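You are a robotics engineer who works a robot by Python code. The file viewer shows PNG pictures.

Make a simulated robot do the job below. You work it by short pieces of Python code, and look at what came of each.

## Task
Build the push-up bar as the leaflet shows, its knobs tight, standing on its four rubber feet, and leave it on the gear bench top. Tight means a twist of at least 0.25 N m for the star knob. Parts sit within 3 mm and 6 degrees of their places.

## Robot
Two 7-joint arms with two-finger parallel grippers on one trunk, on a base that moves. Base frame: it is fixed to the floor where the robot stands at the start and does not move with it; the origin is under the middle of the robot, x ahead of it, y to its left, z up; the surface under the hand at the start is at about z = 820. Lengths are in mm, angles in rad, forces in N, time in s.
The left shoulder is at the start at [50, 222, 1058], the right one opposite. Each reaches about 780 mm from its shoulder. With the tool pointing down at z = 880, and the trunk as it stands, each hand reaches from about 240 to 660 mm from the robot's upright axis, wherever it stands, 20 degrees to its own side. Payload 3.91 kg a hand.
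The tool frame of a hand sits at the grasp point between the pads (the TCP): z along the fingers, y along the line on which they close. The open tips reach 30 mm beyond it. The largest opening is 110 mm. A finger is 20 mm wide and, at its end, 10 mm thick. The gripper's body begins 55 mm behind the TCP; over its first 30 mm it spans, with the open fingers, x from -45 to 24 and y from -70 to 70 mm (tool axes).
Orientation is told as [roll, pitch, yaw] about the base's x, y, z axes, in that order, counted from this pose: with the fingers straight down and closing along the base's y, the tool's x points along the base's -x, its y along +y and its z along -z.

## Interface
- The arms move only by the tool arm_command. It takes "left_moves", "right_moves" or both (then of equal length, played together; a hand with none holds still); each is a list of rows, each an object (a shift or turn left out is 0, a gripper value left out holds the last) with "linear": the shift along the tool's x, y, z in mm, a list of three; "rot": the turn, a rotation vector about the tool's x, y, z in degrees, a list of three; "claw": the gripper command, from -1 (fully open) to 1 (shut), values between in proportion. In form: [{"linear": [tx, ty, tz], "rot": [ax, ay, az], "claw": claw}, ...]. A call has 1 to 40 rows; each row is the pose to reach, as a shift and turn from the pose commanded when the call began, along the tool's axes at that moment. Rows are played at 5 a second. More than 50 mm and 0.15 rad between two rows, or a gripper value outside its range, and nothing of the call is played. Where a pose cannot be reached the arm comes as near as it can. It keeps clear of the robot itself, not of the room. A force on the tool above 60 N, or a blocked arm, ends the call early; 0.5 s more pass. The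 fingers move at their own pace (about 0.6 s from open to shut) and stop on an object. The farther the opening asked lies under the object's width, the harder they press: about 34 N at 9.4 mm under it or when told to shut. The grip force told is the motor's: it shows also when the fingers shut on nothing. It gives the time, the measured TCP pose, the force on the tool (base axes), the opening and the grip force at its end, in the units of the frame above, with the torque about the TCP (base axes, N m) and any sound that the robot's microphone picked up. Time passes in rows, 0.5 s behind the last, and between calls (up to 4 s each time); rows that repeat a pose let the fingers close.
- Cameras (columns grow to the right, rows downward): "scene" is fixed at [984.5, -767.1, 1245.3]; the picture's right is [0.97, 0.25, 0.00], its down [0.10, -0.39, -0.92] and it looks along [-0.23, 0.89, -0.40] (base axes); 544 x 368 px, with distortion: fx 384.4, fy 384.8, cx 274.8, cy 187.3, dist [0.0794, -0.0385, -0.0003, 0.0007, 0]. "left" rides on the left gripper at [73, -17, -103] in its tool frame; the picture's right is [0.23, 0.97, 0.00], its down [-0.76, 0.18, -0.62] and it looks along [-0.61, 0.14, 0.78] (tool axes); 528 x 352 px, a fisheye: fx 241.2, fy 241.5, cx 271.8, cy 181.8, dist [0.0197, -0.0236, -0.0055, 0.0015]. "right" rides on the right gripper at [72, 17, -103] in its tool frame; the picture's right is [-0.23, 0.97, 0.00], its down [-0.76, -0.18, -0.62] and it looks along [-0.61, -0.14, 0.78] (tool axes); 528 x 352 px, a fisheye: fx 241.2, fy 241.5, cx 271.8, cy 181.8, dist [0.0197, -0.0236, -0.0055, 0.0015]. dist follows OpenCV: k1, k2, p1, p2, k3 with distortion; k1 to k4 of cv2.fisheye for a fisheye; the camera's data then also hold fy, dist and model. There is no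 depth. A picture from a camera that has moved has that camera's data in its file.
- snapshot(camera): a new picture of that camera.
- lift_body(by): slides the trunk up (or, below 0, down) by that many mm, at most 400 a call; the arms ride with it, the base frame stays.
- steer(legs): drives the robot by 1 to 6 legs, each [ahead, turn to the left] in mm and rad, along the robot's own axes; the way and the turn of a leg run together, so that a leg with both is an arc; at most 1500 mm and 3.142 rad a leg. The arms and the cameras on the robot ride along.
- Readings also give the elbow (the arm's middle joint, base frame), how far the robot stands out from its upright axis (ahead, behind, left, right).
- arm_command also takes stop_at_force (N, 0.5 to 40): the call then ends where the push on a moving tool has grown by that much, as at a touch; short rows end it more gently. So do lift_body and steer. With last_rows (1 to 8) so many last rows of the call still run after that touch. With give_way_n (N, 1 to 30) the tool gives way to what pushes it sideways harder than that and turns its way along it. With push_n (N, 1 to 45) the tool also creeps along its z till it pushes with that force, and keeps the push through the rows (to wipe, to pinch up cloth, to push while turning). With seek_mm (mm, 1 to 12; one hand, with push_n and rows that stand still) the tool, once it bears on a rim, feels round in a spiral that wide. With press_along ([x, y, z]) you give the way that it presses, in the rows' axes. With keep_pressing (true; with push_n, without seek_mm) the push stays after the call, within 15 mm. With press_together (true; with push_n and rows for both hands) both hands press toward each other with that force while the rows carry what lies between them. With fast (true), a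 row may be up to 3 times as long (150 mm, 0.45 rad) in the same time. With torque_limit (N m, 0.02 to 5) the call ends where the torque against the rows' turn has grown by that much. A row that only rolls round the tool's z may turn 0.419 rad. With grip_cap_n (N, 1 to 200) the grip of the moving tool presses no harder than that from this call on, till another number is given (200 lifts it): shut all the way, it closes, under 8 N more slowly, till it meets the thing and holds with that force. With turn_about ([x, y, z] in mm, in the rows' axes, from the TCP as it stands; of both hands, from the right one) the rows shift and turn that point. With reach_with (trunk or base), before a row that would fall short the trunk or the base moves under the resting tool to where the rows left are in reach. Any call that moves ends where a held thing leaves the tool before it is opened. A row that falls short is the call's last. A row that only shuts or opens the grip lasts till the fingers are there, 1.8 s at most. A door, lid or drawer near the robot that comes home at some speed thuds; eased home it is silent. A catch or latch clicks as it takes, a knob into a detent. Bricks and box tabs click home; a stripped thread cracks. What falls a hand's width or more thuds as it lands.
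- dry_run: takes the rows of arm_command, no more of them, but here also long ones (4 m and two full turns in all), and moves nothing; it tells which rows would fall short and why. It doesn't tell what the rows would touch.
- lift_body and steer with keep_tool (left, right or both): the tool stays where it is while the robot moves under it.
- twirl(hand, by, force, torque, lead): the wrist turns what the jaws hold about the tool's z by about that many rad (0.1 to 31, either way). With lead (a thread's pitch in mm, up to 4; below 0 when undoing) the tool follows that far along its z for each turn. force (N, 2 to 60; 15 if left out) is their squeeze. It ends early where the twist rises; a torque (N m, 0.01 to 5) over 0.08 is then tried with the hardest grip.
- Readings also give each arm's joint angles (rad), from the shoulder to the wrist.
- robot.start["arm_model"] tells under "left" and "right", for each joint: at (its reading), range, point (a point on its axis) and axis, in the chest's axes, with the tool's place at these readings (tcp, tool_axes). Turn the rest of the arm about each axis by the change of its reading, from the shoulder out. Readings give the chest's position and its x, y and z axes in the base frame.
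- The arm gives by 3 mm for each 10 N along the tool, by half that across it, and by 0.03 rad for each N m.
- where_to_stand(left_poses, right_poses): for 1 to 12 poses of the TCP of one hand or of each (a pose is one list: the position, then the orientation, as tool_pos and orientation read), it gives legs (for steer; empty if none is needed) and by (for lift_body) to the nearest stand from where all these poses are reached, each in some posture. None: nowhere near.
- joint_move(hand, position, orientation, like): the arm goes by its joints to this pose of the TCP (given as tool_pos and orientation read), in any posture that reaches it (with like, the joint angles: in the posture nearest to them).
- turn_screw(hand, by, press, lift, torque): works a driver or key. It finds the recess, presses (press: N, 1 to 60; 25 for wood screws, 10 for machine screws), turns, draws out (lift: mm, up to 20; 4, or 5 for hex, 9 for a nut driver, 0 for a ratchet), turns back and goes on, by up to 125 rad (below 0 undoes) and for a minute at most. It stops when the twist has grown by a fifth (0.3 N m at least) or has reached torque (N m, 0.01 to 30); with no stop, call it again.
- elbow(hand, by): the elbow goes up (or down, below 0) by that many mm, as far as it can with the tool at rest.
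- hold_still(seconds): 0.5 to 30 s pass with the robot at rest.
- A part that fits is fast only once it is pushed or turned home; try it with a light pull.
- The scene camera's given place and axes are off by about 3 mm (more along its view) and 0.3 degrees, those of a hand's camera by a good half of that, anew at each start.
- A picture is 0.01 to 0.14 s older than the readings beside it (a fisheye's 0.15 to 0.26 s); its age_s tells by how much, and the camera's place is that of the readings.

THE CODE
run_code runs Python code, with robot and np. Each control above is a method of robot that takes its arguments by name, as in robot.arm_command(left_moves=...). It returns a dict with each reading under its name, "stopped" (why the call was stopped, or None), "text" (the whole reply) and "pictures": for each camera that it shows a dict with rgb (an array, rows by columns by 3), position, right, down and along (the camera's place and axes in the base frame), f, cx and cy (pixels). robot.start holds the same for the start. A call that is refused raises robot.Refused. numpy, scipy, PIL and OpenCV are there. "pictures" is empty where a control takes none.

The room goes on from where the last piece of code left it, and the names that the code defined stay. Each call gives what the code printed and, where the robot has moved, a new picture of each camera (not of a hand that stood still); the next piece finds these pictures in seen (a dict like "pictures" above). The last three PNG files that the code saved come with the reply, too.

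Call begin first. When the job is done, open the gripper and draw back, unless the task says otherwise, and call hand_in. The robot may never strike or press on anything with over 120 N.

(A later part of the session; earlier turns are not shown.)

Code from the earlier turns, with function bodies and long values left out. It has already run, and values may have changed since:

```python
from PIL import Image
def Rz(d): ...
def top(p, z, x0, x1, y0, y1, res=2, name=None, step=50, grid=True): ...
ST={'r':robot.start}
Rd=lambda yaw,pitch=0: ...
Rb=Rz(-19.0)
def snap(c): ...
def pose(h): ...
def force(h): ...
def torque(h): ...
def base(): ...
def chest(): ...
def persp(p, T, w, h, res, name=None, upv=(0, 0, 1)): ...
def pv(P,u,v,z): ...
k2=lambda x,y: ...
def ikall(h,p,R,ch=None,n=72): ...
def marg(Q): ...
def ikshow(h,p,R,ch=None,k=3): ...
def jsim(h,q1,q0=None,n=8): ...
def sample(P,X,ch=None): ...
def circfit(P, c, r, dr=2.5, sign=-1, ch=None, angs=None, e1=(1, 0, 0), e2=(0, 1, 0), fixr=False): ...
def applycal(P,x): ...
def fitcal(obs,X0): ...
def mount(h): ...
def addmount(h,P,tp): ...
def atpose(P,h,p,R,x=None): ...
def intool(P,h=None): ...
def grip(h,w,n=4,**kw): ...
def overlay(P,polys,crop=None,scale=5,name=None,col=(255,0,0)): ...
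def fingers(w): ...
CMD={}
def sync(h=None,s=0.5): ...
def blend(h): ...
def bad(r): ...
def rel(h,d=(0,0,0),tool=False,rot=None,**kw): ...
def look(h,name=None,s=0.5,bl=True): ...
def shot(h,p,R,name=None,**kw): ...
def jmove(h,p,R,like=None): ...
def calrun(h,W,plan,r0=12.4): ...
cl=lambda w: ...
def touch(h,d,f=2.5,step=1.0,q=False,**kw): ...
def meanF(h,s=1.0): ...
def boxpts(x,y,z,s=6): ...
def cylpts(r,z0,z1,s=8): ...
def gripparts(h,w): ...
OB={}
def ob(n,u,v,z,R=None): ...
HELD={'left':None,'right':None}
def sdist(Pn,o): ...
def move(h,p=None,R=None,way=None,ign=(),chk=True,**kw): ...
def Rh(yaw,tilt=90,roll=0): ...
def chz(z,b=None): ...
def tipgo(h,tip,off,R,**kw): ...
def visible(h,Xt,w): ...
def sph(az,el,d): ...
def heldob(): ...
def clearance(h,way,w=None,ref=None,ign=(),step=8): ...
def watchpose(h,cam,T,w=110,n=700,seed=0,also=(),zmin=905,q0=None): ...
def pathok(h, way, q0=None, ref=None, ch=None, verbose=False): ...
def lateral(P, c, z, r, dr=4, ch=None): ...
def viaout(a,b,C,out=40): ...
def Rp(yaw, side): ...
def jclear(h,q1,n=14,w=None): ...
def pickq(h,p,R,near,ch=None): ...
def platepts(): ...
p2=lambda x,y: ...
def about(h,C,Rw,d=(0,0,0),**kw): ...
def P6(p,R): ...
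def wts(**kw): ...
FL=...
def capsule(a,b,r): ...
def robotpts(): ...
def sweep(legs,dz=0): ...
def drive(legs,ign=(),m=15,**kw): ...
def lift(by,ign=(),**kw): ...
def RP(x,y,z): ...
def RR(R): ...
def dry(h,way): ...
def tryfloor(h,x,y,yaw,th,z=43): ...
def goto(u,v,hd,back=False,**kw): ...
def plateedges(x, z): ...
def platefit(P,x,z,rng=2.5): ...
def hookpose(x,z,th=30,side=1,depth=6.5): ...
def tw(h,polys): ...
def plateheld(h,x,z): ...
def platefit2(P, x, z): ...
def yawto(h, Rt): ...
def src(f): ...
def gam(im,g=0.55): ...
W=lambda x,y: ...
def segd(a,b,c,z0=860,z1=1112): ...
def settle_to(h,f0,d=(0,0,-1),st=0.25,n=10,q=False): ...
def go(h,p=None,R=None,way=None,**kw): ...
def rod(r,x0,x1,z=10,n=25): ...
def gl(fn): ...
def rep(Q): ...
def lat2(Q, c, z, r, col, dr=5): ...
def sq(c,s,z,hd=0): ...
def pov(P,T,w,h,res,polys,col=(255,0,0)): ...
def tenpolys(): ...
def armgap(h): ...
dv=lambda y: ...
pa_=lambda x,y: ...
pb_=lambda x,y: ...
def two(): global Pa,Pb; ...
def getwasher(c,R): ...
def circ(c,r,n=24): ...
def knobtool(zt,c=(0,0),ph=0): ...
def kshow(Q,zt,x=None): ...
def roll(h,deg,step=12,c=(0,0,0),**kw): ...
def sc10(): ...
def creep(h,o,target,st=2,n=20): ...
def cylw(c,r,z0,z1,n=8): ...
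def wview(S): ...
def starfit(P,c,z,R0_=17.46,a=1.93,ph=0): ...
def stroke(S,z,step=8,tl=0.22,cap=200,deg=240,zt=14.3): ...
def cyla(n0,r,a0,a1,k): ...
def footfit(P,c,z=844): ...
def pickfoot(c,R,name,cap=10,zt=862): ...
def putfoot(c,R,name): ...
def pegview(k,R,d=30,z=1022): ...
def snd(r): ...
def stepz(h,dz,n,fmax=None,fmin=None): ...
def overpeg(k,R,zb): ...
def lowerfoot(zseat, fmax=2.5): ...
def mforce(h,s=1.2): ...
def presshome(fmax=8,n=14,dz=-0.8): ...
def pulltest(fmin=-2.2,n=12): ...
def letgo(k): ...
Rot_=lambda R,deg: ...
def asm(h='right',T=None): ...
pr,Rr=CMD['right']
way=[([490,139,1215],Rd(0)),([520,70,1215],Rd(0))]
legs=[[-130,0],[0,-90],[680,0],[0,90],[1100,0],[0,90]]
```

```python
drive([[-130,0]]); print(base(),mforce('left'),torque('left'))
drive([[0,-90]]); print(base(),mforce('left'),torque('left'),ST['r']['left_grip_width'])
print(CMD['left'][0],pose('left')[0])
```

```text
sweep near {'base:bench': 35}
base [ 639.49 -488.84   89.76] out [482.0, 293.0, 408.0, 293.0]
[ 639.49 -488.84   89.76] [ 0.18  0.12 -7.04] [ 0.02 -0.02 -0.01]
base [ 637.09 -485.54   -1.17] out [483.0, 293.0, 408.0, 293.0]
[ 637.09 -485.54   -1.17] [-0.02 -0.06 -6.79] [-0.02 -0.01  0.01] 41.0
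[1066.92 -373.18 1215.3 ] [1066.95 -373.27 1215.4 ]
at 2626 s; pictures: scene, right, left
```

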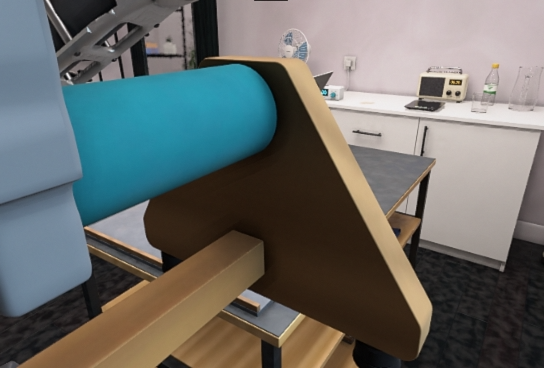

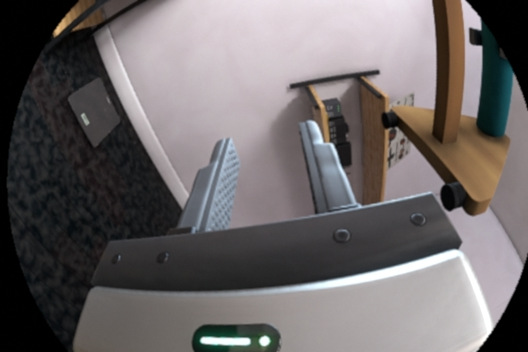

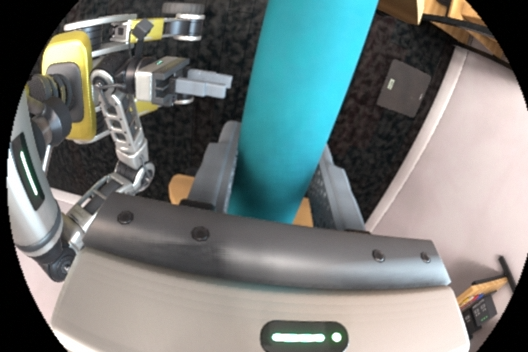

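```python
sc=Rb.T@np.array([984.5,-767.1,1245.3]); print(sc)
Pr=look('right',bl=False)
print(Pr['position'])
```

```text
[1180.61 -404.79 1245.3 ]
[ 875.91 -345.3   965.78]
(P, T, w, h, res, x, y, upv=(0, 0, 1))
at 2627 s; pictures: scene
```

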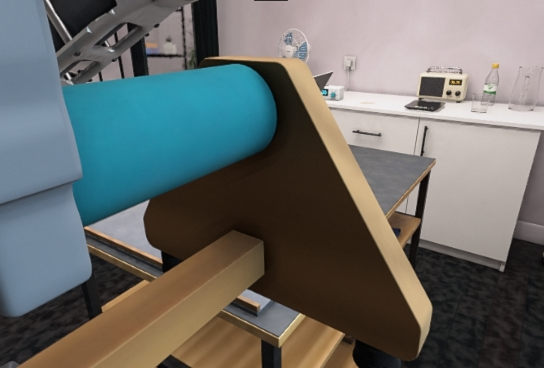

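```python
box=[sc+d for d in ([0,-25,-25],[0,25,-25],[0,25,25],[0,-25,25],[0,-25,-25])]
overlay(Pr,[box,[sc+[0,0,-40],sc+[0,0,-400],sc+[0,0,-800]]],scale=2,name='a.png');
```

```text
at 2627 s; pictures: a.png
```

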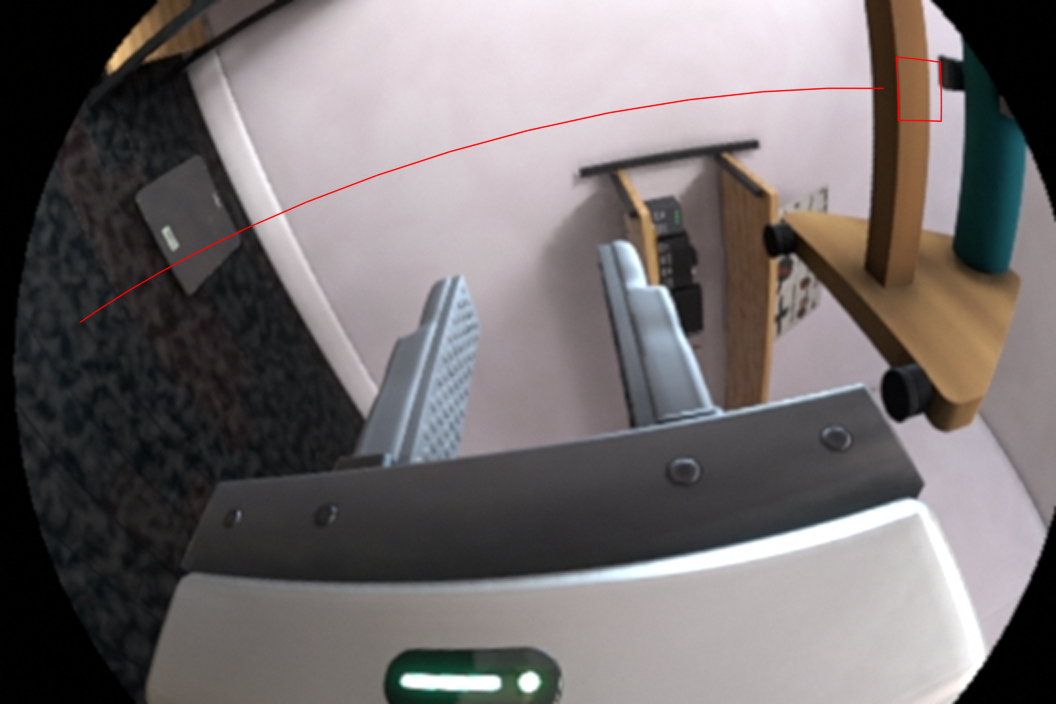

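```python
b=base()
drive([[1315-b[0],0]]); print(base(),mforce('left'),ST['r']['left_grip_width'])
b=base()
drive([[0,90-b[2]]],m=30); print(base(),mforce('left'),ST['r']['left_grip_width'])
```

```text
base [1314.2  -492.68   -0.54] out [483.0, 293.0, 408.0, 293.0]
[1314.2  -492.68   -0.54] [-0.01 -0.14 -6.53] 41.0
base [1312.2  -494.85   91.08] out [482.0, 293.0, 407.0, 293.0]
[1312.2  -494.85   91.08] [ 0.18  0.25 -6.95] 41.0
at 2676 s; pictures: scene, right, left
```

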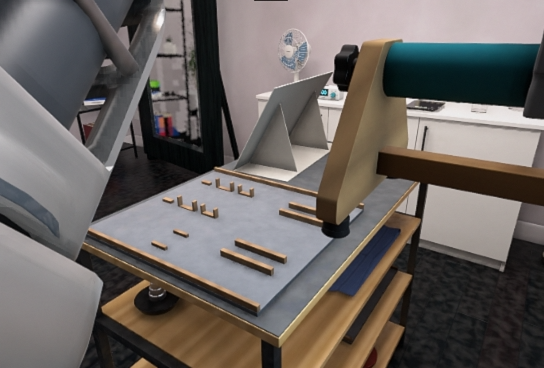

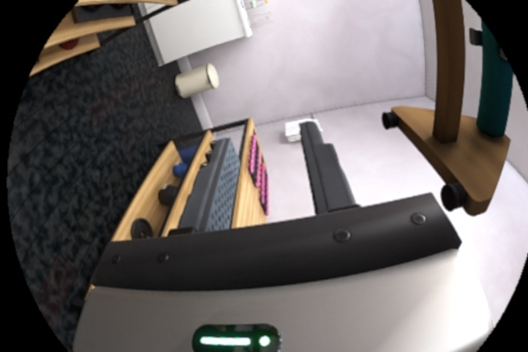

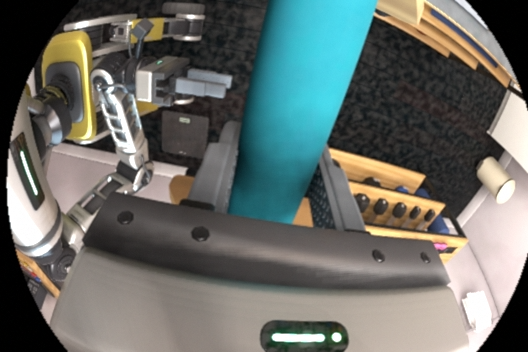

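```python
Pr=look('right',bl=False); Pl=look('left',bl=False)
a=top(Pr,0,800,1900,-200,1300,res=0.45,step=200); b_=top(Pl,0,800,1900,-200,1300,res=0.45,step=200)
Image.fromarray(np.vstack([a,b_])).save('a.png')
print(sweep([[0,-0.8],[1215,0],[0,90]]))
```

```text
({}, array([1306.3 ,  720.14,  180.28]))
at 2677 s; pictures: scene, a.png
```

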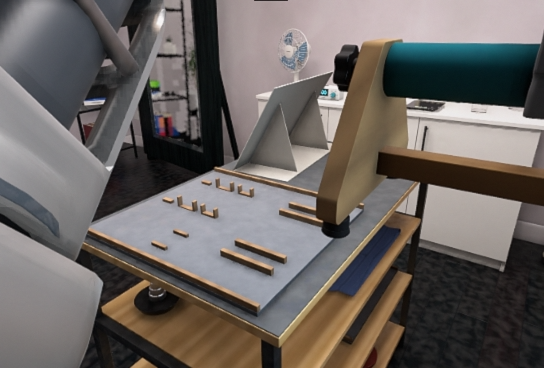

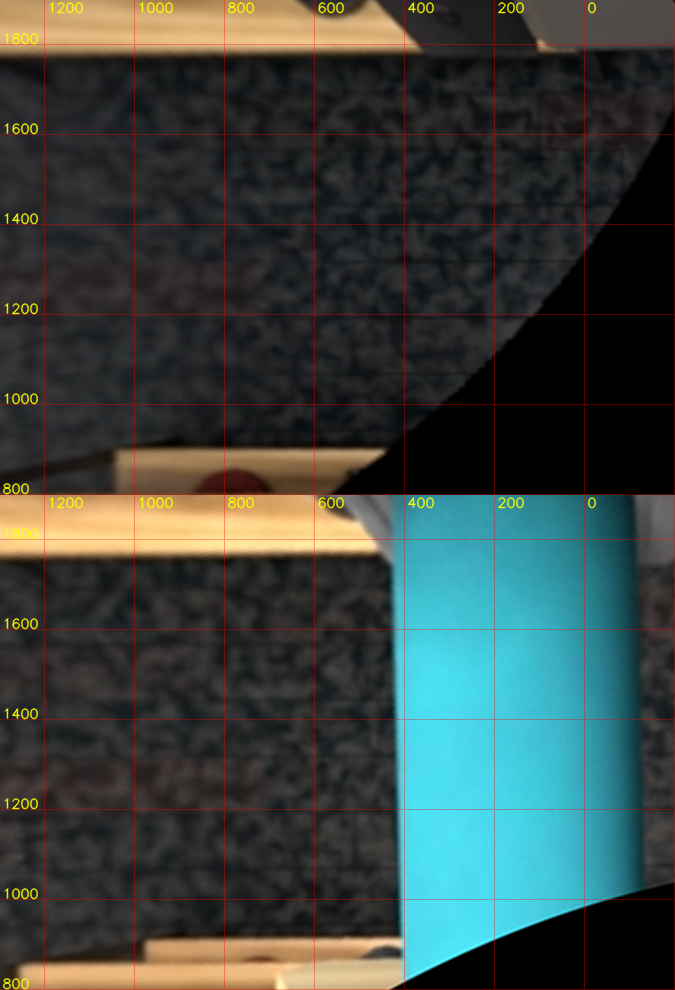

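```python
drive([[0,-1.5],[600,0]],m=30); b=base(); print(b,mforce('left'),ST['r']['left_grip_width'])
goto(1320,720,None,m=30); print(base(),mforce('left'),ST['r']['left_grip_width'])
print(sweep([[0,180-base()[2]]]))
```

```text
base [1319.52  121.83   89.7 ] out [483.0, 293.0, 407.0, 293.0]
[1319.52  121.83   89.7 ] [ 0.1   0.   -7.04] 41.0
base [1321.1   712.84   89.7 ] out [483.0, 293.0, 407.0, 293.0]
[1321.1   712.84   89.7 ] [ 0.05  0.23 -6.75] 41.0
({}, array([1321.1 ,  712.84,  180.  ]))
at 2718 s; pictures: scene, right, left
```

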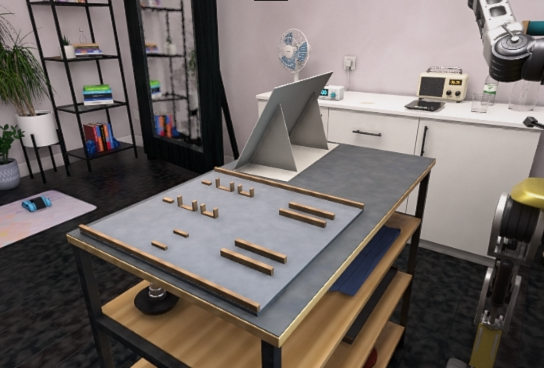

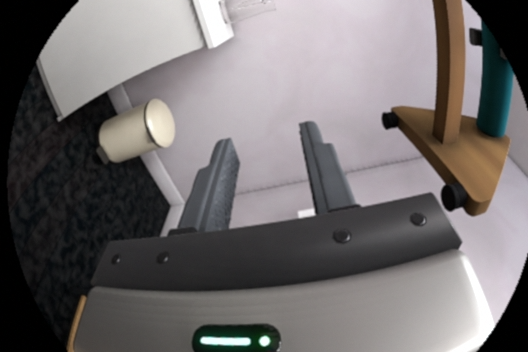

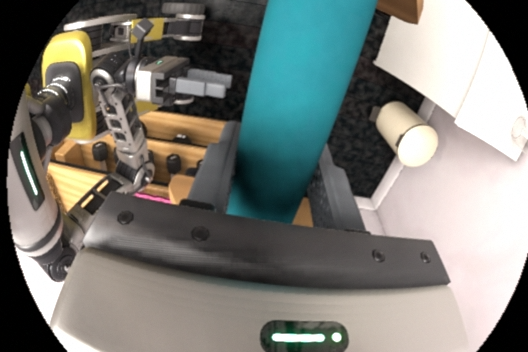

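```python
drive([[0,180-base()[2]]],m=30); print(base(),mforce('left'),ST['r']['left_grip_width'])
Pl=look('left',bl=False); Pr=look('right',bl=False); Ps=snap('scene')
a=top(Pl,818,560,1000,350,950,res=1.3,step=50); b_=top(Ps,818,560,1000,350,950,res=1.3,step=50)
Image.fromarray(np.vstack([a,b_])).save('a.png'); print(pose('left'),pose('right')[0])
```

```text
base [1319.94  710.97  178.97] out [482.0, 293.0, 407.0, 293.0]
[1319.94  710.97  178.97] [ 0.11  0.04 -6.76] 41.0
(array([ 893.53,  598.19, 1214.9 ]), array([[-0.01, -1.  ,  0.  ],
       [-1.  ,  0.01,  0.  ],
       [-0.  , -0.  , -1.  ]])) [985.33 643.03 949.1 ]
at 2748 s; pictures: scene, right, left, a.png
```

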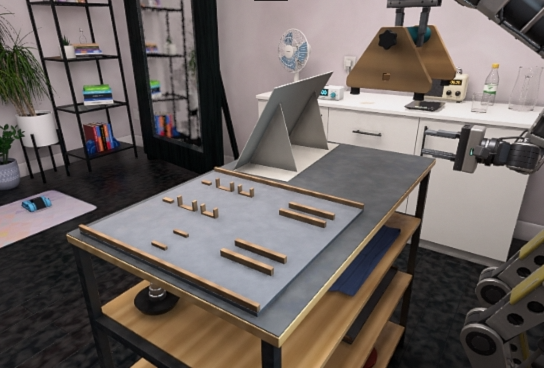

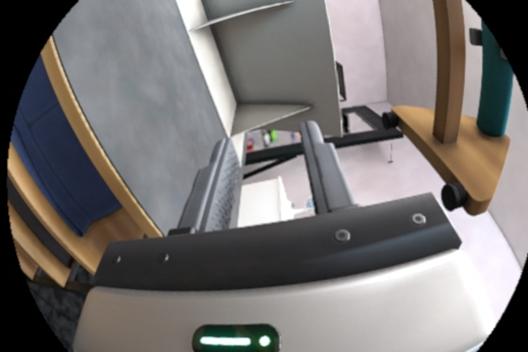

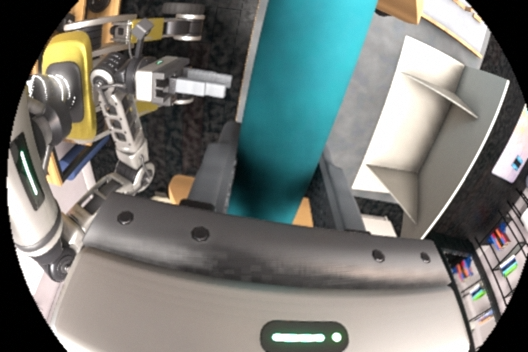

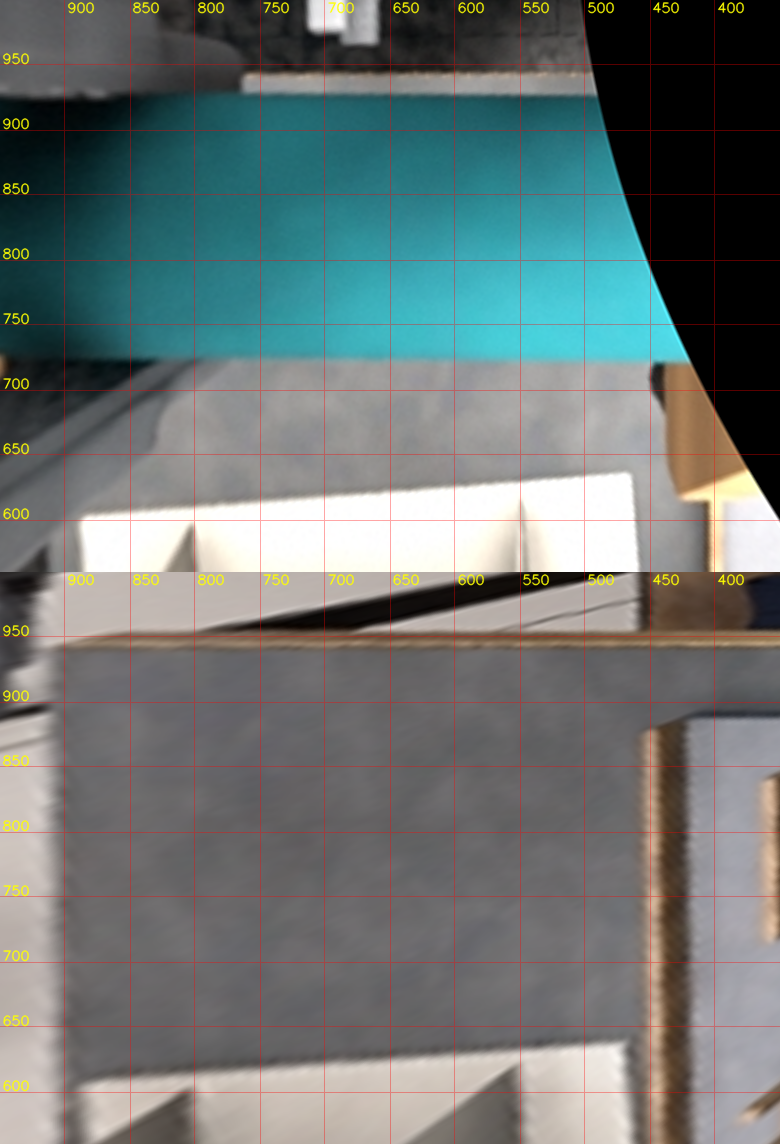

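```python
Rf=Rd(90); print(Rf.round(2))
way=[([795,645,1215],Rf),([795,645,1080],Rf),([795,645,972],Rf)]
print(dry('left',way+[([795,645,940],Rf)])[0][:300]); pathok('left',way,verbose=True)
go('left',way=way,step=12)
print(mforce('left'),torque('left'))
```

```text
[[-0. -1.  0.]
 [-1.  0.  0.]
 [ 0.  0. -1.]]
every row is in reach
   [ 795.  645. 1215.] [ 2.15  0.1  -1.79  0.77  2.08 -1.88 -0.88] [1015.  485. 1309.]
   [ 795.  645. 1080.] [ 1.99  0.25 -1.88  1.17  2.02 -1.56 -0.71] [ 997.  439. 1264.]
   [795. 645. 972.] [ 1.81  0.28 -1.93  1.26  1.89 -1.37 -0.65] [ 983.  431. 1213.]
path ok: margin 0.13, lowest elbow 1212, end q [ 1.81  0.28 -1.93  1.26  1.89 -1.37 -0.65]
left p [795.  646.8 973.1] z [-0. -0. -1.] x [-0. -1.  0.] F [-0.9  0.4 -6.5] T [ 0.04 -0.01  0.  ] w 41.0 g 33.8
  | stops so far: 1
[ 0.03 -0.11 -7.02] [ 0.03 -0.01  0.  ]
at 2756 s; pictures: scene, left
```

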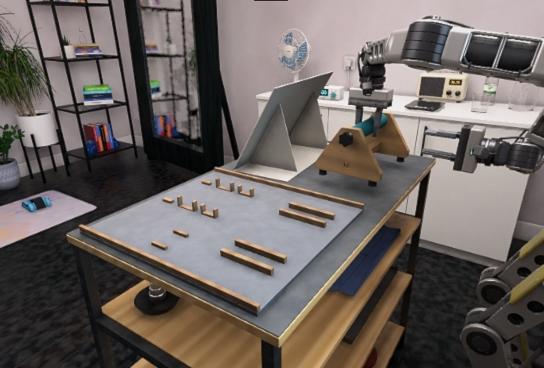

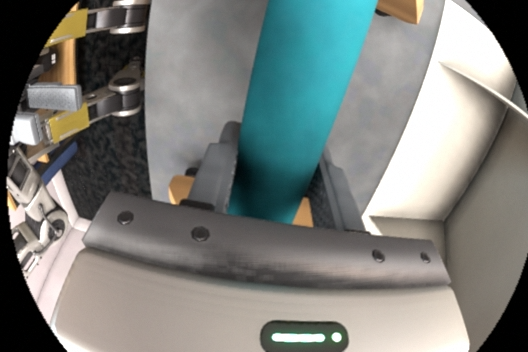

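```python
st=touch('left',(0,0,-36),f=3,step=1.0)
print(mforce('left'),torque('left'))
for i in range(10):
    f=mforce('left',0.8); print(CMD['left'][0].round(1),pose('left')[0].round(1),f.round(1),torque('left').round(2))
    if f[2]>-0.3: break
    r=rel('left',(0,0,-0.6),q=True,chk=False)
    if snd(r): print(snd(r))
Pr=look('right',bl=False)
Image.fromarray(Pr['rgb']).resize((1056,704),Image.LANCZOS).save('a.png')
```

```text
touch: STOP stopped in row 26 (left hand): the force on the tool changed by as much as was asked; the  cmd [795.  645.  949.2]
left p [796.1 646.2 949.1] z [-0.  0. -1.] x [-0. -1. -0.] F [-0.3 -0.2 -5.5] T [ 0.07  0.   -0.06] w 41.0 g 34.5
  | stops so far: 1
[ 0.64 -0.39 -5.98] [ 0.09 -0.   -0.04]
[795.  645.  949.2] [796.  646.4 949.1] [ 0.3 -0.4 -6.3] [ 0.05 -0.   -0.01]
[795.  645.  948.6] [796.  646.4 949.1] [ 0.  -0.1 -6. ] [ 0.08  0.01 -0.01]
[795. 645. 948.] [795.9 646.4 949. ] [ 0.8 -0.1 -3.1] [ 0.07 -0.01 -0.01]
[795.  645.  947.4] [796.2 645.9 949. ] [-1.3  0.6 -2.9] [ 0.09  0.03 -0.02]
[795.  645.  946.8] [794.4 646.5 949.3] [-0.9 -0.4 -0.8] [ 0.07  0.04 -0.05]
[795.  645.  946.2] [794.4 646.6 949. ] [ 0.2 -0.3 -0.6] [ 0.04 -0.02  0.  ]
[795.  645.  945.6] [795.2 646.9 948.8] [ 0.2 -0.1 -0.4] [-0.01 -0.01 -0.01]
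[795. 645. 945.] [795.2 647.7 949.1] [ 0.2 -0.   0.6] [0.1 0.  0. ]
at 2773 s; pictures: scene, left, a.png
```

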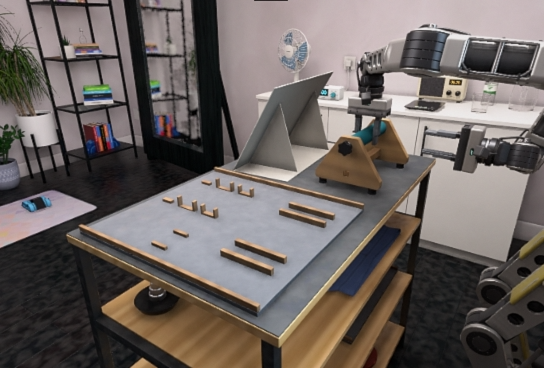

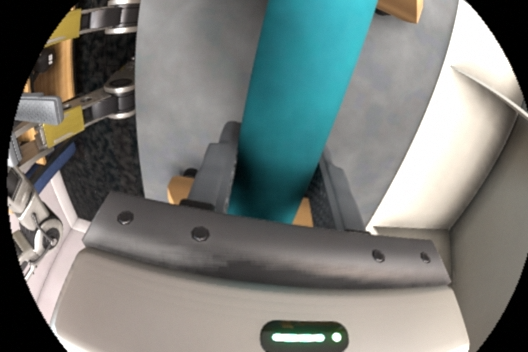

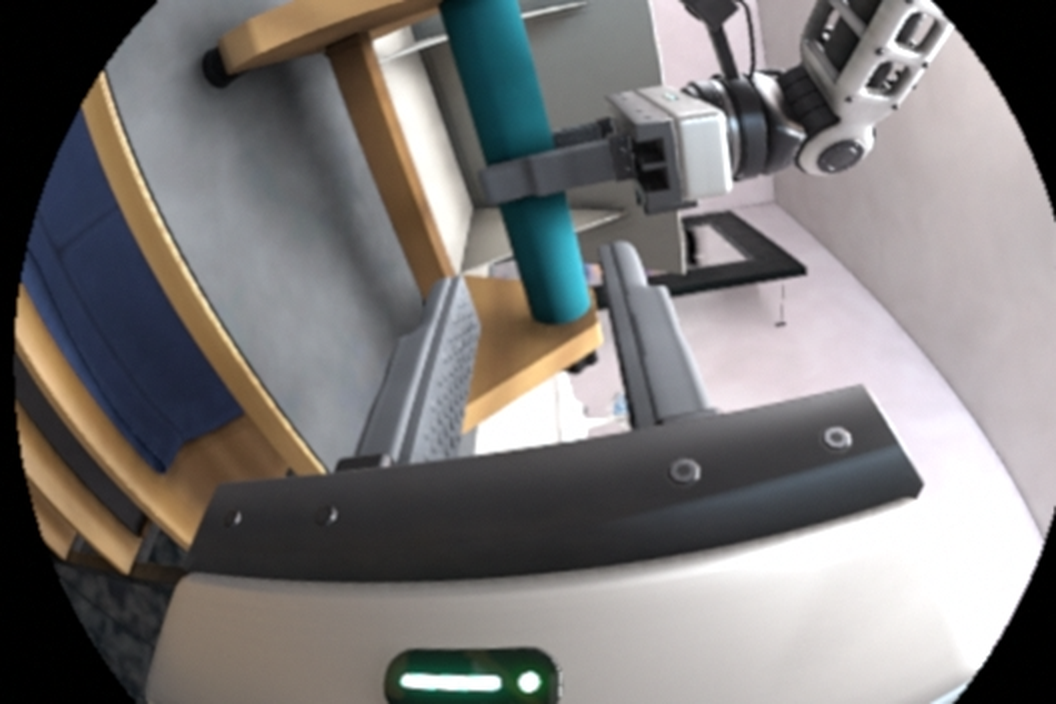

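```python
r=grip('left',66,n=6); print(snd(r))
HELD['left']=None; heldob()
rel('left',(0,0,75),step=10,chk=False)
pA=np.array([795.5,647,865.]) 
ob('asmA',(pA[0]-97,pA[0]+97),(pA[1]-129,pA[1]-109),(820,968)); ob('asmB',(pA[0]-97,pA[0]+97),(pA[1]+109,pA[1]+129),(820,968))
ob('asmS',(pA[0]-22,pA[0]+22),(pA[1]-155,pA[1]+155),(853,964))
go('left',[795,647-111+73+8,1030],Rf,q=True,step=20)
P1=look('left',bl=False); print(P1['position'])
im=top(P1,962,755,835,496,576,res=8,step=10,name='a.png')
```

```text
left p [795.1 647.8 949.4] z [-0.  0. -1.] x [ 0. -1. -0.] F [ 0.3 -0.2 -0.4] T [-0.    0.03  0.02] w 65.5 g 0.1
  | stops so far: 1
[]
left p [ 795.8  645.2 1020.8] z [-0.    0.01 -1.  ] x [ 0.   -1.   -0.01] F [ 0.2 -0.   0.5] T [0.04 0.   0.03] w 65.5 g 0.1
  | stops so far: 1
[ 814.45  546.71 1132.19]
at 2779 s; pictures: scene, left, a.png
```

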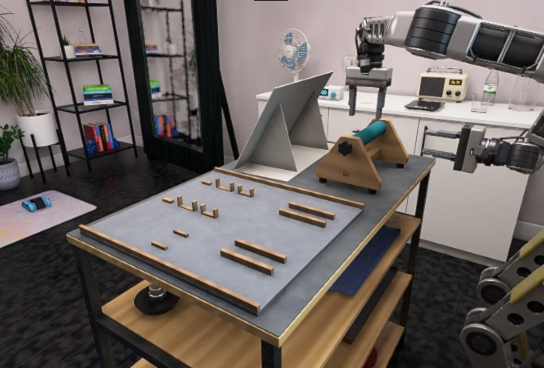

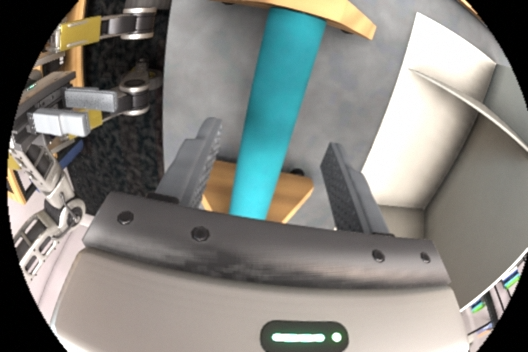

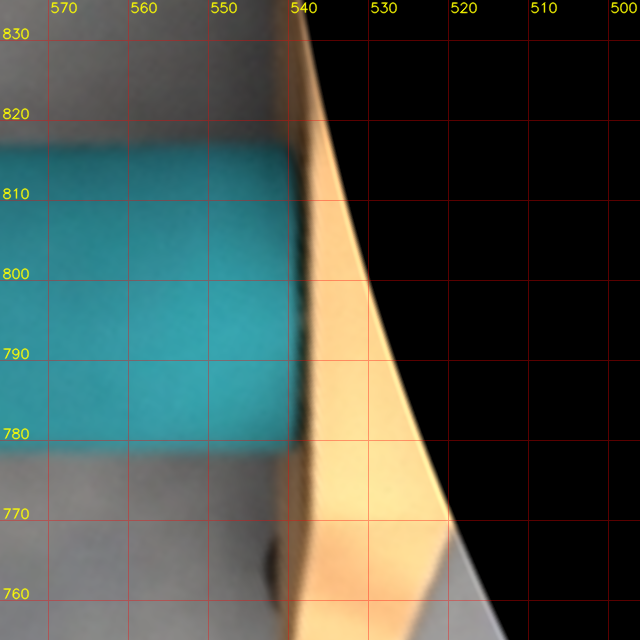

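```python
def camto(c,R):
    p=np.array(c,float)-R@[73,-17,-103]; go('left',p,R,q=True,step=20); return look('left',bl=False)
Rv=Rd(90,20)
print(np.array([797,538,1120])-Rv@[73,-17,-103])
ims=[]
Pe=[]
for v in (537.5,758):
    P=camto([797,v,1135],Rv); Pe.append(P); print(P['position'])
    ims.append(top(P,962,767,827,v-25,v+25,res=10,step=5))
Image.fromarray(np.hstack(ims[::-1])).save('a.png')
```

```text
[780.   571.37 998.24]
[ 799.02  539.75 1134.15]
Traceback (most recent call last):
  File "code322", line 8, in <module>
    P=camto([797,v,1135],Rv); Pe.append(P); print(P['position'])
  File "code322", line 2, in camto
    p=np.array(c,float)-R@[73,-17,-103]; go('left',p,R,q=True,step=20); return look('left',bl=False)
                                         ~~^^^^^^^^^^^^^^^^^^^^^^^^^^^
  File "code182", line 4, in go
    if not t.startswith('every'): raise RuntimeError(t)
                                  ^^^^^^^^^^^^^^^^^^^^^
RuntimeError: left hand would fall short: row 4 (row 4: joint 2 at its end (1 is at the shoulder); short by 45.0 mm and 0.0 rad; no clear posture reaches the last pose from here; it does with the base 100.0 mm ahead and 0.0 to the left; it does with the tool turned by [0.157, 0.471, -0.175] rad about the base axes; with reach_with the robot looks for a place from which the rows are in reach)
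at 2780 s; pictures: scene, left
```

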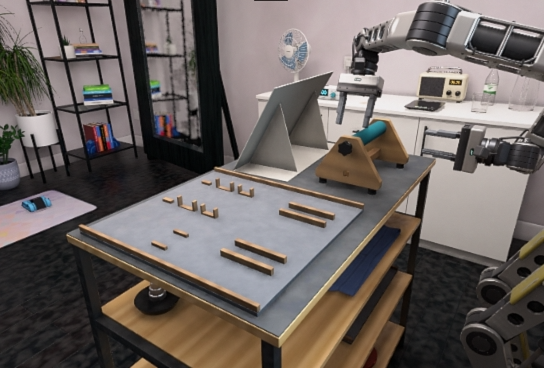

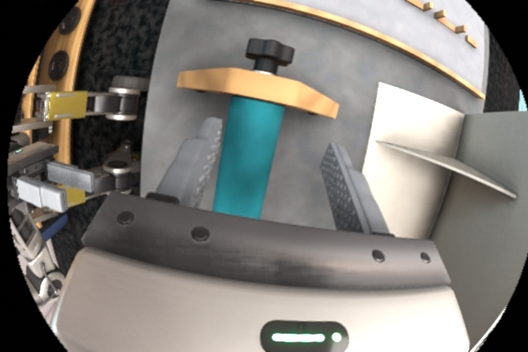

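```python
Image.fromarray(ims[0]).save('a.png')
for R,nm in ((Rd(180,0),'180'),(Rd(150,0),'150'),(Rd(135,10),'135'),(Rd(210,0),'210')):
    for c in ([850,758,1125],[870,758,1125]):
        p=np.array(c,float)-R@[73,-17,-103]
        way=[(np.r_[CMD['left'][0][:2],1040],Rd(90)),(p+[0,0,15],R),(p,R)]
        print(nm,c,p.round(),dry('left',way)[0][:80],clearance('left',way,None))
```

```text
180 [850, 758, 1125] [ 777.  741. 1022.] every row is in reach {}
180 [870, 758, 1125] [ 797.  741. 1022.] every row is in reach {}
150 [850, 758, 1125] [ 778.  780. 1022.] every row is in reach {}
150 [870, 758, 1125] [ 798.  780. 1022.] every row is in reach {}
135 [850, 758, 1125] [ 800.  784. 1011.] every row is in reach {}
135 [870, 758, 1125] [ 820.  784. 1011.] every row is in reach {}
210 [850, 758, 1125] [ 795.  707. 1022.] every row is in reach {}
210 [870, 758, 1125] [ 815.  707. 1022.] every row is in reach {}
at 2780 s; pictures: scene, a.png
```

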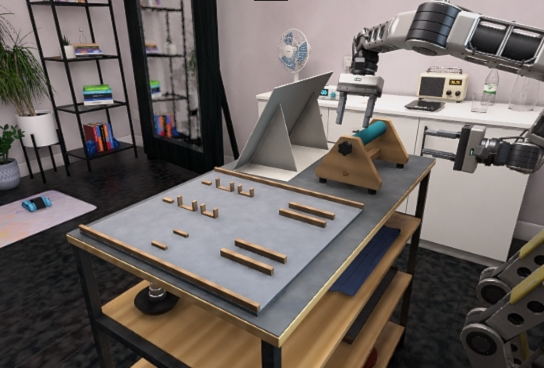

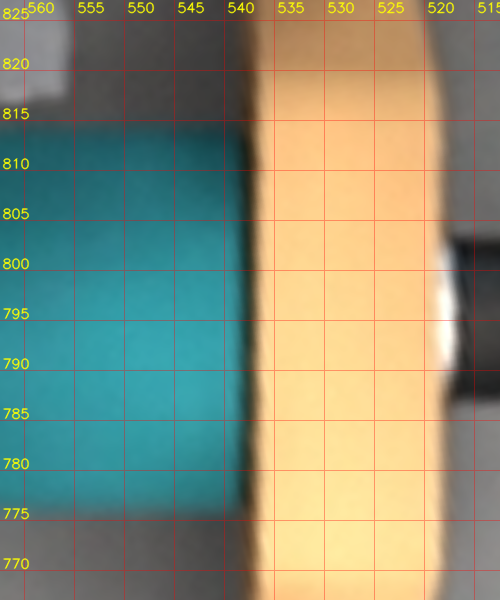

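```python
R=Rd(180,0); p=np.array([860,756,1120.])-R@[73,-17,-103]
go('left',way=[(np.r_[CMD['left'][0][:2],1040],Rd(90)),(p+[0,0,20],R),(p,R)],step=20,q=True)
P2=look('left',bl=False); print(P2['position'])
a=top(P2,960,767,827,733,783,res=10,step=5)
p=np.array([860,539,1120.])-R@[73,-17,-103]
go('left',p,R,step=20,q=True)
P3=look('left',bl=False); print(P3['position'])
b_=top(P3,960,767,827,512,562,res=10,step=5)
Image.fromarray(np.hstack([a,b_])).save('a.png')
```

```text
[ 860.27  759.43 1119.61]
[ 859.26  541.22 1118.81]
at 2788 s; pictures: scene, left, a.png
```

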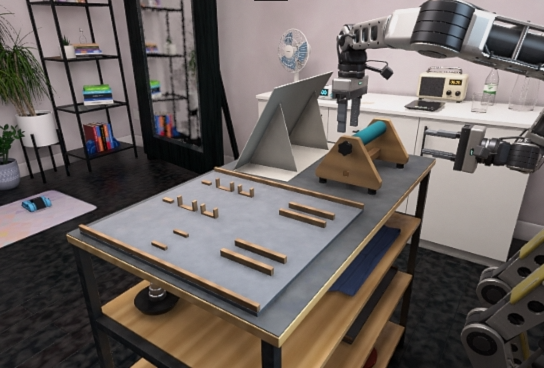

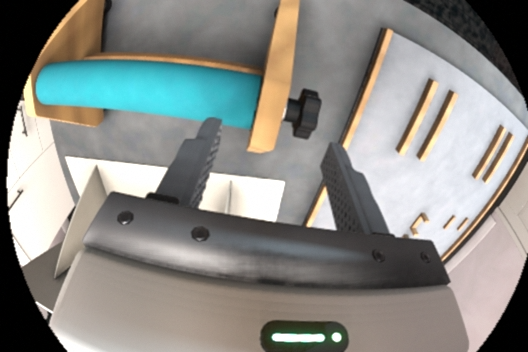

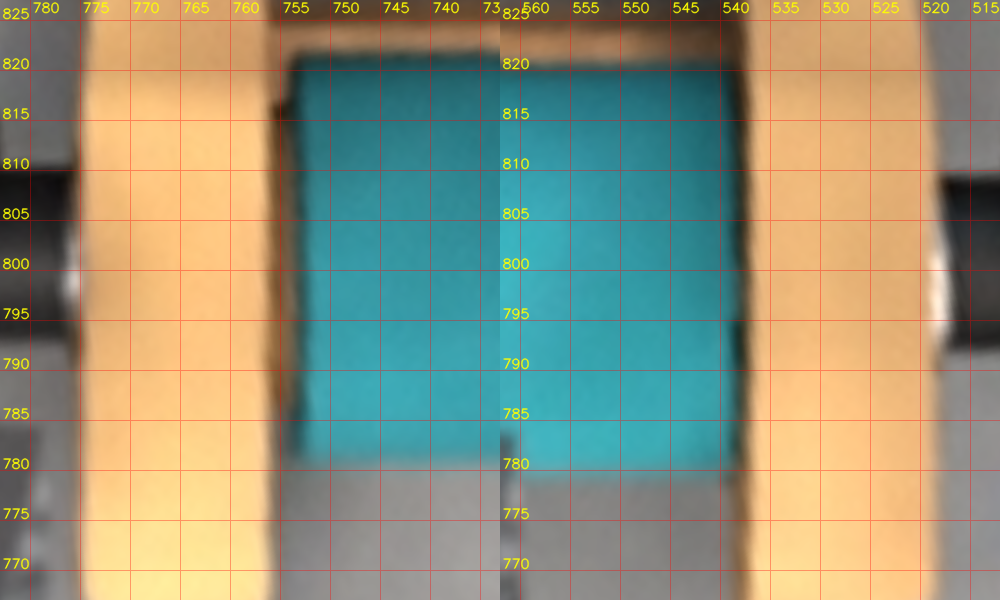

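```python
go('left',way=[([790,590,1035],Rd(135)),([796,608,1020],Rd(90))],step=20,q=True,claw=cl(62))
P=look('left',bl=False)
im=top(P,942,756,836,560,640,res=6,step=5,name='a.png')
print(pose('left')[0])
```

```text
[ 795.28  609.84 1021.3 ]
at 2792 s; pictures: scene, left, a.png
```

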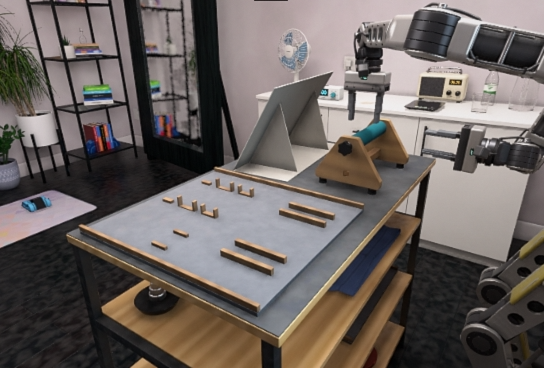

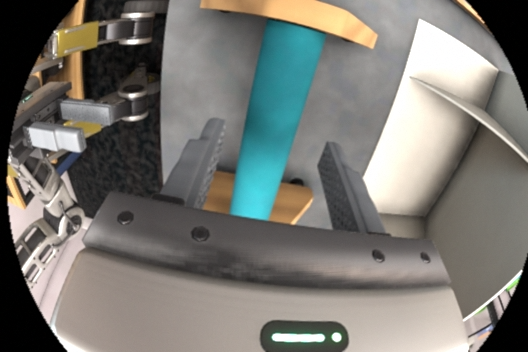

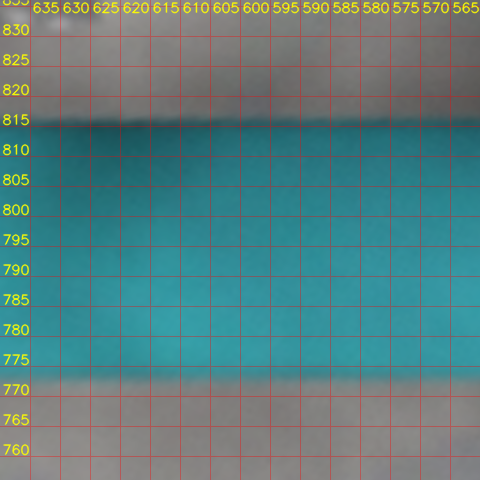

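```python
go('left',[795,609,985],Rd(90),step=10,q=True,ign=('asmS',))
st=touch('left',(0,0,-32),f=3,step=2)
def gapview(name='a.png'):
    P=look('left',bl=False); im=top(P,961,780,810,526,551,res=20,step=1000,grid=False)
    vs=np.arange(530,548,0.05); us=np.arange(791,799,0.5)
    X=np.stack(np.broadcast_arrays(us[:,None],vs[None,:],962.),-1)
    g=np.stack([sample(P,X,ch) for ch in range(3)],-1).mean(0)
    print(' cam',P['position'].round(1)); print(' v',vs[::20].round()); print(' R',g[::20,0].round()); print(' G',g[::20,1].round())
    if name: Image.fromarray(im).save(name)
    return im
if not st:
    grip('left',47,n=3); grip('left',20,n=8,grip_cap_n=8); print(mforce('left'))
    g0=gapview()
```

```text
touch: no contact cmd [795. 609. 953.]
left p [795.9 610.7 954.4] z [-0. -0. -1.] x [-0. -1.  0.] F [0.2 0.4 0.6] T [0.05 0.02 0.04] w 61.9 g 0.0
  | stops so far: 1
left p [796.  610.6 954.4] z [-0. -0. -1.] x [-0. -1.  0.] F [-0.2 -0.5  0.3] T [ 0.01 -0.01 -0.01] w 46.8 g 0.1
  | stops so far: 1
left p [796.  610.6 954.4] z [-0. -0. -1.] x [-0. -1.  0.] F [ 0.4 -0.4 -1. ] T [-0.01 -0.    0.  ] w 41.5 g 9.8
  | stops so far: 1
[-0.07  0.01 -0.04]
Traceback (most recent call last):
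  File "code326", line 13, in <module>
    g0=gapview()
  File "code326", line 7, in gapview
    g=np.stack([sample(P,X,ch) for ch in range(3)],-1).mean(0)
                ~~~~~~^^^^^^^^
  File "code17", line 5, in sample
    m=proj(P,X); g=P['rgb'].astype(float); g=g.mean(2) if ch is None else g@np.array(ch,float)
                                                                          ~^~~~~~~~~~~~~~~~~~~
ValueError: matmul: Input operand 1 does not have enough dimensions (has 0, gufunc core with signature (n?,k),(k,m?)->(n?,m?) requires 1)
at 2802 s; pictures: scene, left
```

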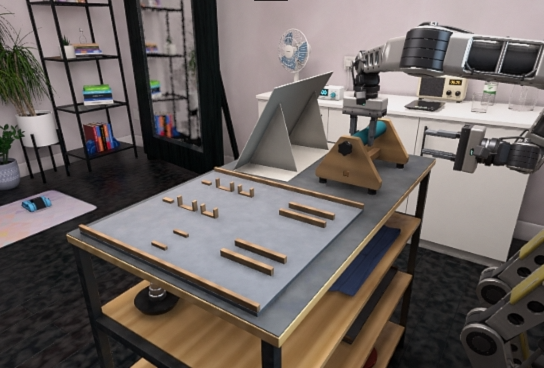

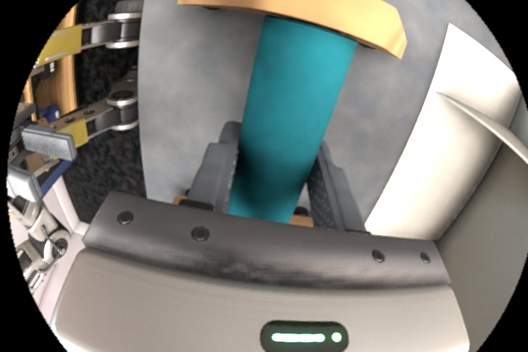

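```python
def gapview():
    P=look('left',bl=False); im=top(P,962,775,815,526,551,res=16,step=5)
    vs=np.arange(531,546,0.5); us=np.arange(791,799,0.5)
    X=np.stack(np.broadcast_arrays(us[:,None],vs[None,:],962.),-1)
    g=np.stack([sample(P,X,ch) for ch in np.eye(3)],-1).mean(0)
    print(' cam',P['position'].round(1)); print(' v',vs[::2]); print(' R',g[::2,0].round()); print(' G',g[::2,1].round())
    return im
g0=gapview()
rel('left',(0,1.5,0),chk=False,q=True); print(mforce('left'),pose('left')[0])
g1=gapview()
Image.fromarray(np.hstack([g0,g1])).save('a.png')
```

```text
cam [ 814.   539.  1056.1]
 v [531. 532. 533. 534. 535. 536. 537. 538. 539. 540. 541. 542. 543. 544. 545.]
 R [255. 255. 254. 255. 255. 166.  31.  36.  51.  51.  52.  53.  53.  54.  54.]
 G [217. 215. 213. 210. 207. 130.  47. 107. 148. 152. 156. 159. 161. 163. 165.]
[-0.09 -0.07  0.12] [794.63 612.05 955.5 ]
 cam [ 812.6  540.2 1057.1]
 v [531. 532. 533. 534. 535. 536. 537. 538. 539. 540. 541. 542. 543. 544. 545.]
 R [255. 255. 254. 254. 255. 161.  63.  95.  45.  58.  53.  54.  54.  55.  55.]
 G [225. 223. 221. 219. 215. 124.  41.  78.  95. 157. 160. 162. 163. 165. 165.]
at 2805 s; pictures: scene, a.png
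```

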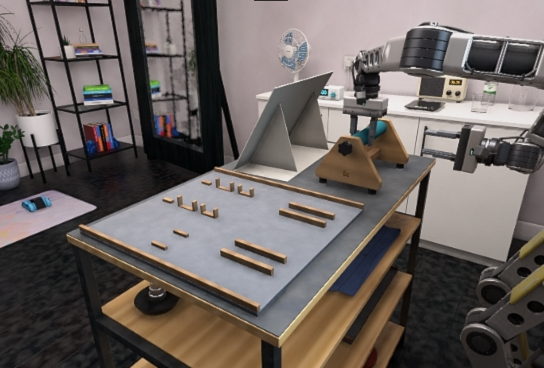

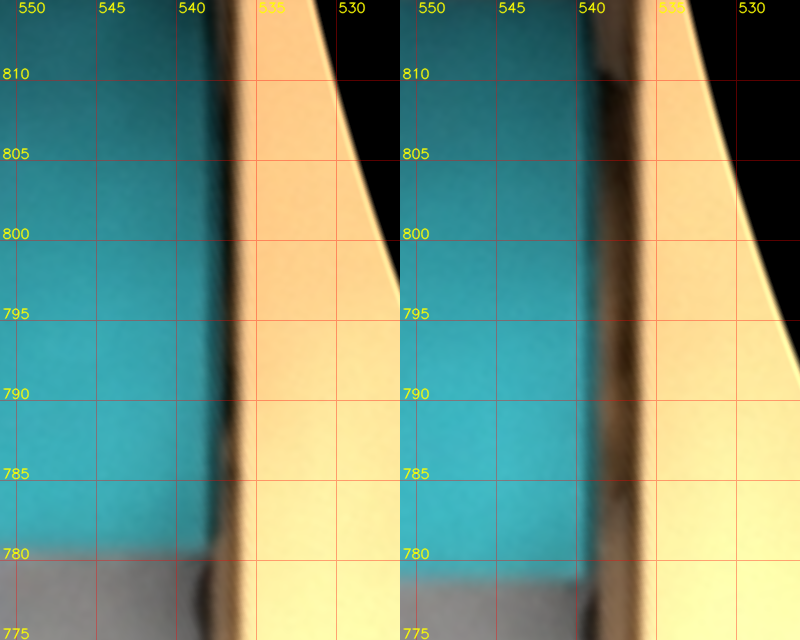

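```python
grip('left',64,n=6,grip_cap_n=200); rel('left',(0,0,75),step=10,chk=False,q=True)
R=Rd(180,0); ims=[]
p=np.array([860,537,1120.])-R@[73,-17,-103]
go('left',way=[(p+[0,30,15],Rd(135)),(p,R)],step=20,q=True)
P3=look('left',bl=False); print(P3['position'])
b_=top(P3,960,767,827,512,562,res=10,step=5)
p=np.array([860,754,1120.])-R@[73,-17,-103]
go('left',p,R,step=20,q=True)
P2=look('left',bl=False); print(P2['position'])
a=top(P2,960,767,827,733,783,res=10,step=5)
Image.fromarray(np.hstack([a,b_])).save('a.png')
```

```text
left p [794.6 612.1 955.5] z [-0. -0. -1.] x [-0. -1.  0.] F [ 0.1  0.3 -0.6] T [ 0.03 -0.01  0.01] w 64.6 g 0.0
  | stops so far: 1
[ 859.98  539.19 1119.31]
[ 859.46  756.59 1119.91]
at 2815 s; pictures: scene, left, a.png
```

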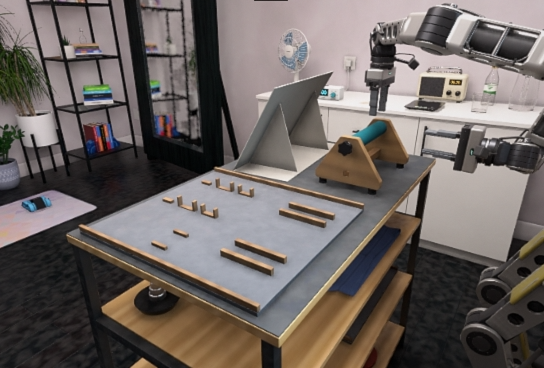

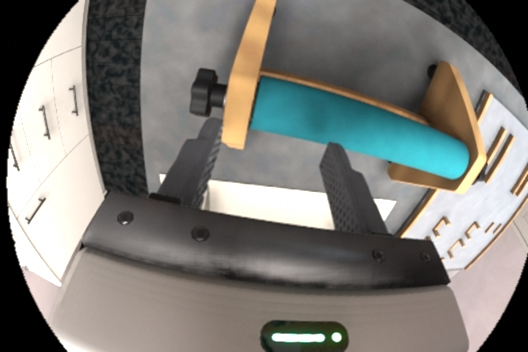

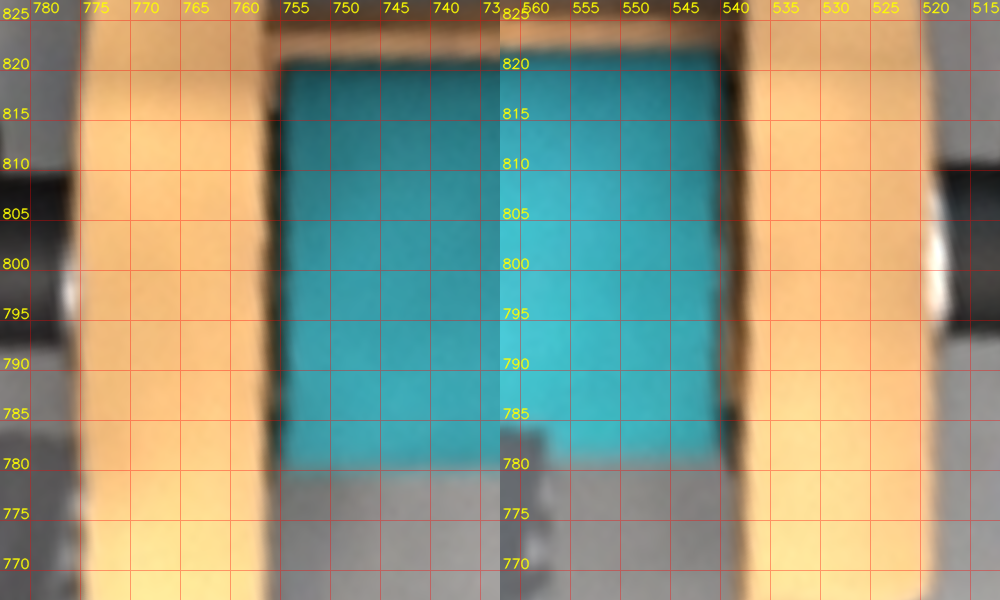

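```python
R=Rd(180,0)
go('left',way=[([800,640,1100],R),([900,560,1130],R)],step=20,q=True,claw=cl(100))
Pl=look('left',bl=False); Pr=look('right',bl=False); Ps=snap('scene')
F=[(869,528),(869,766),(721,528),(721,766)]
rows=[]
for P in (Ps,Pr,Pl):
    rows.append(np.hstack([persp(P,[u,v,830],80,80,3) for u,v in F]))
Image.fromarray(np.vstack(rows)).save('a.png')
persp(Ps,[795,647,890],420,260,2.2,name='b.png');
print(pose('left')[0],pose('right')[0],force('left'),force('right'))
```

```text
[ 900.24  561.8  1130.3 ] [985.74 643.06 949.3 ] [-0.2   0.88  0.3 ] [-1.01 -0.45  0.1 ]
at 2819 s; pictures: scene, left, a.png, b.png
```

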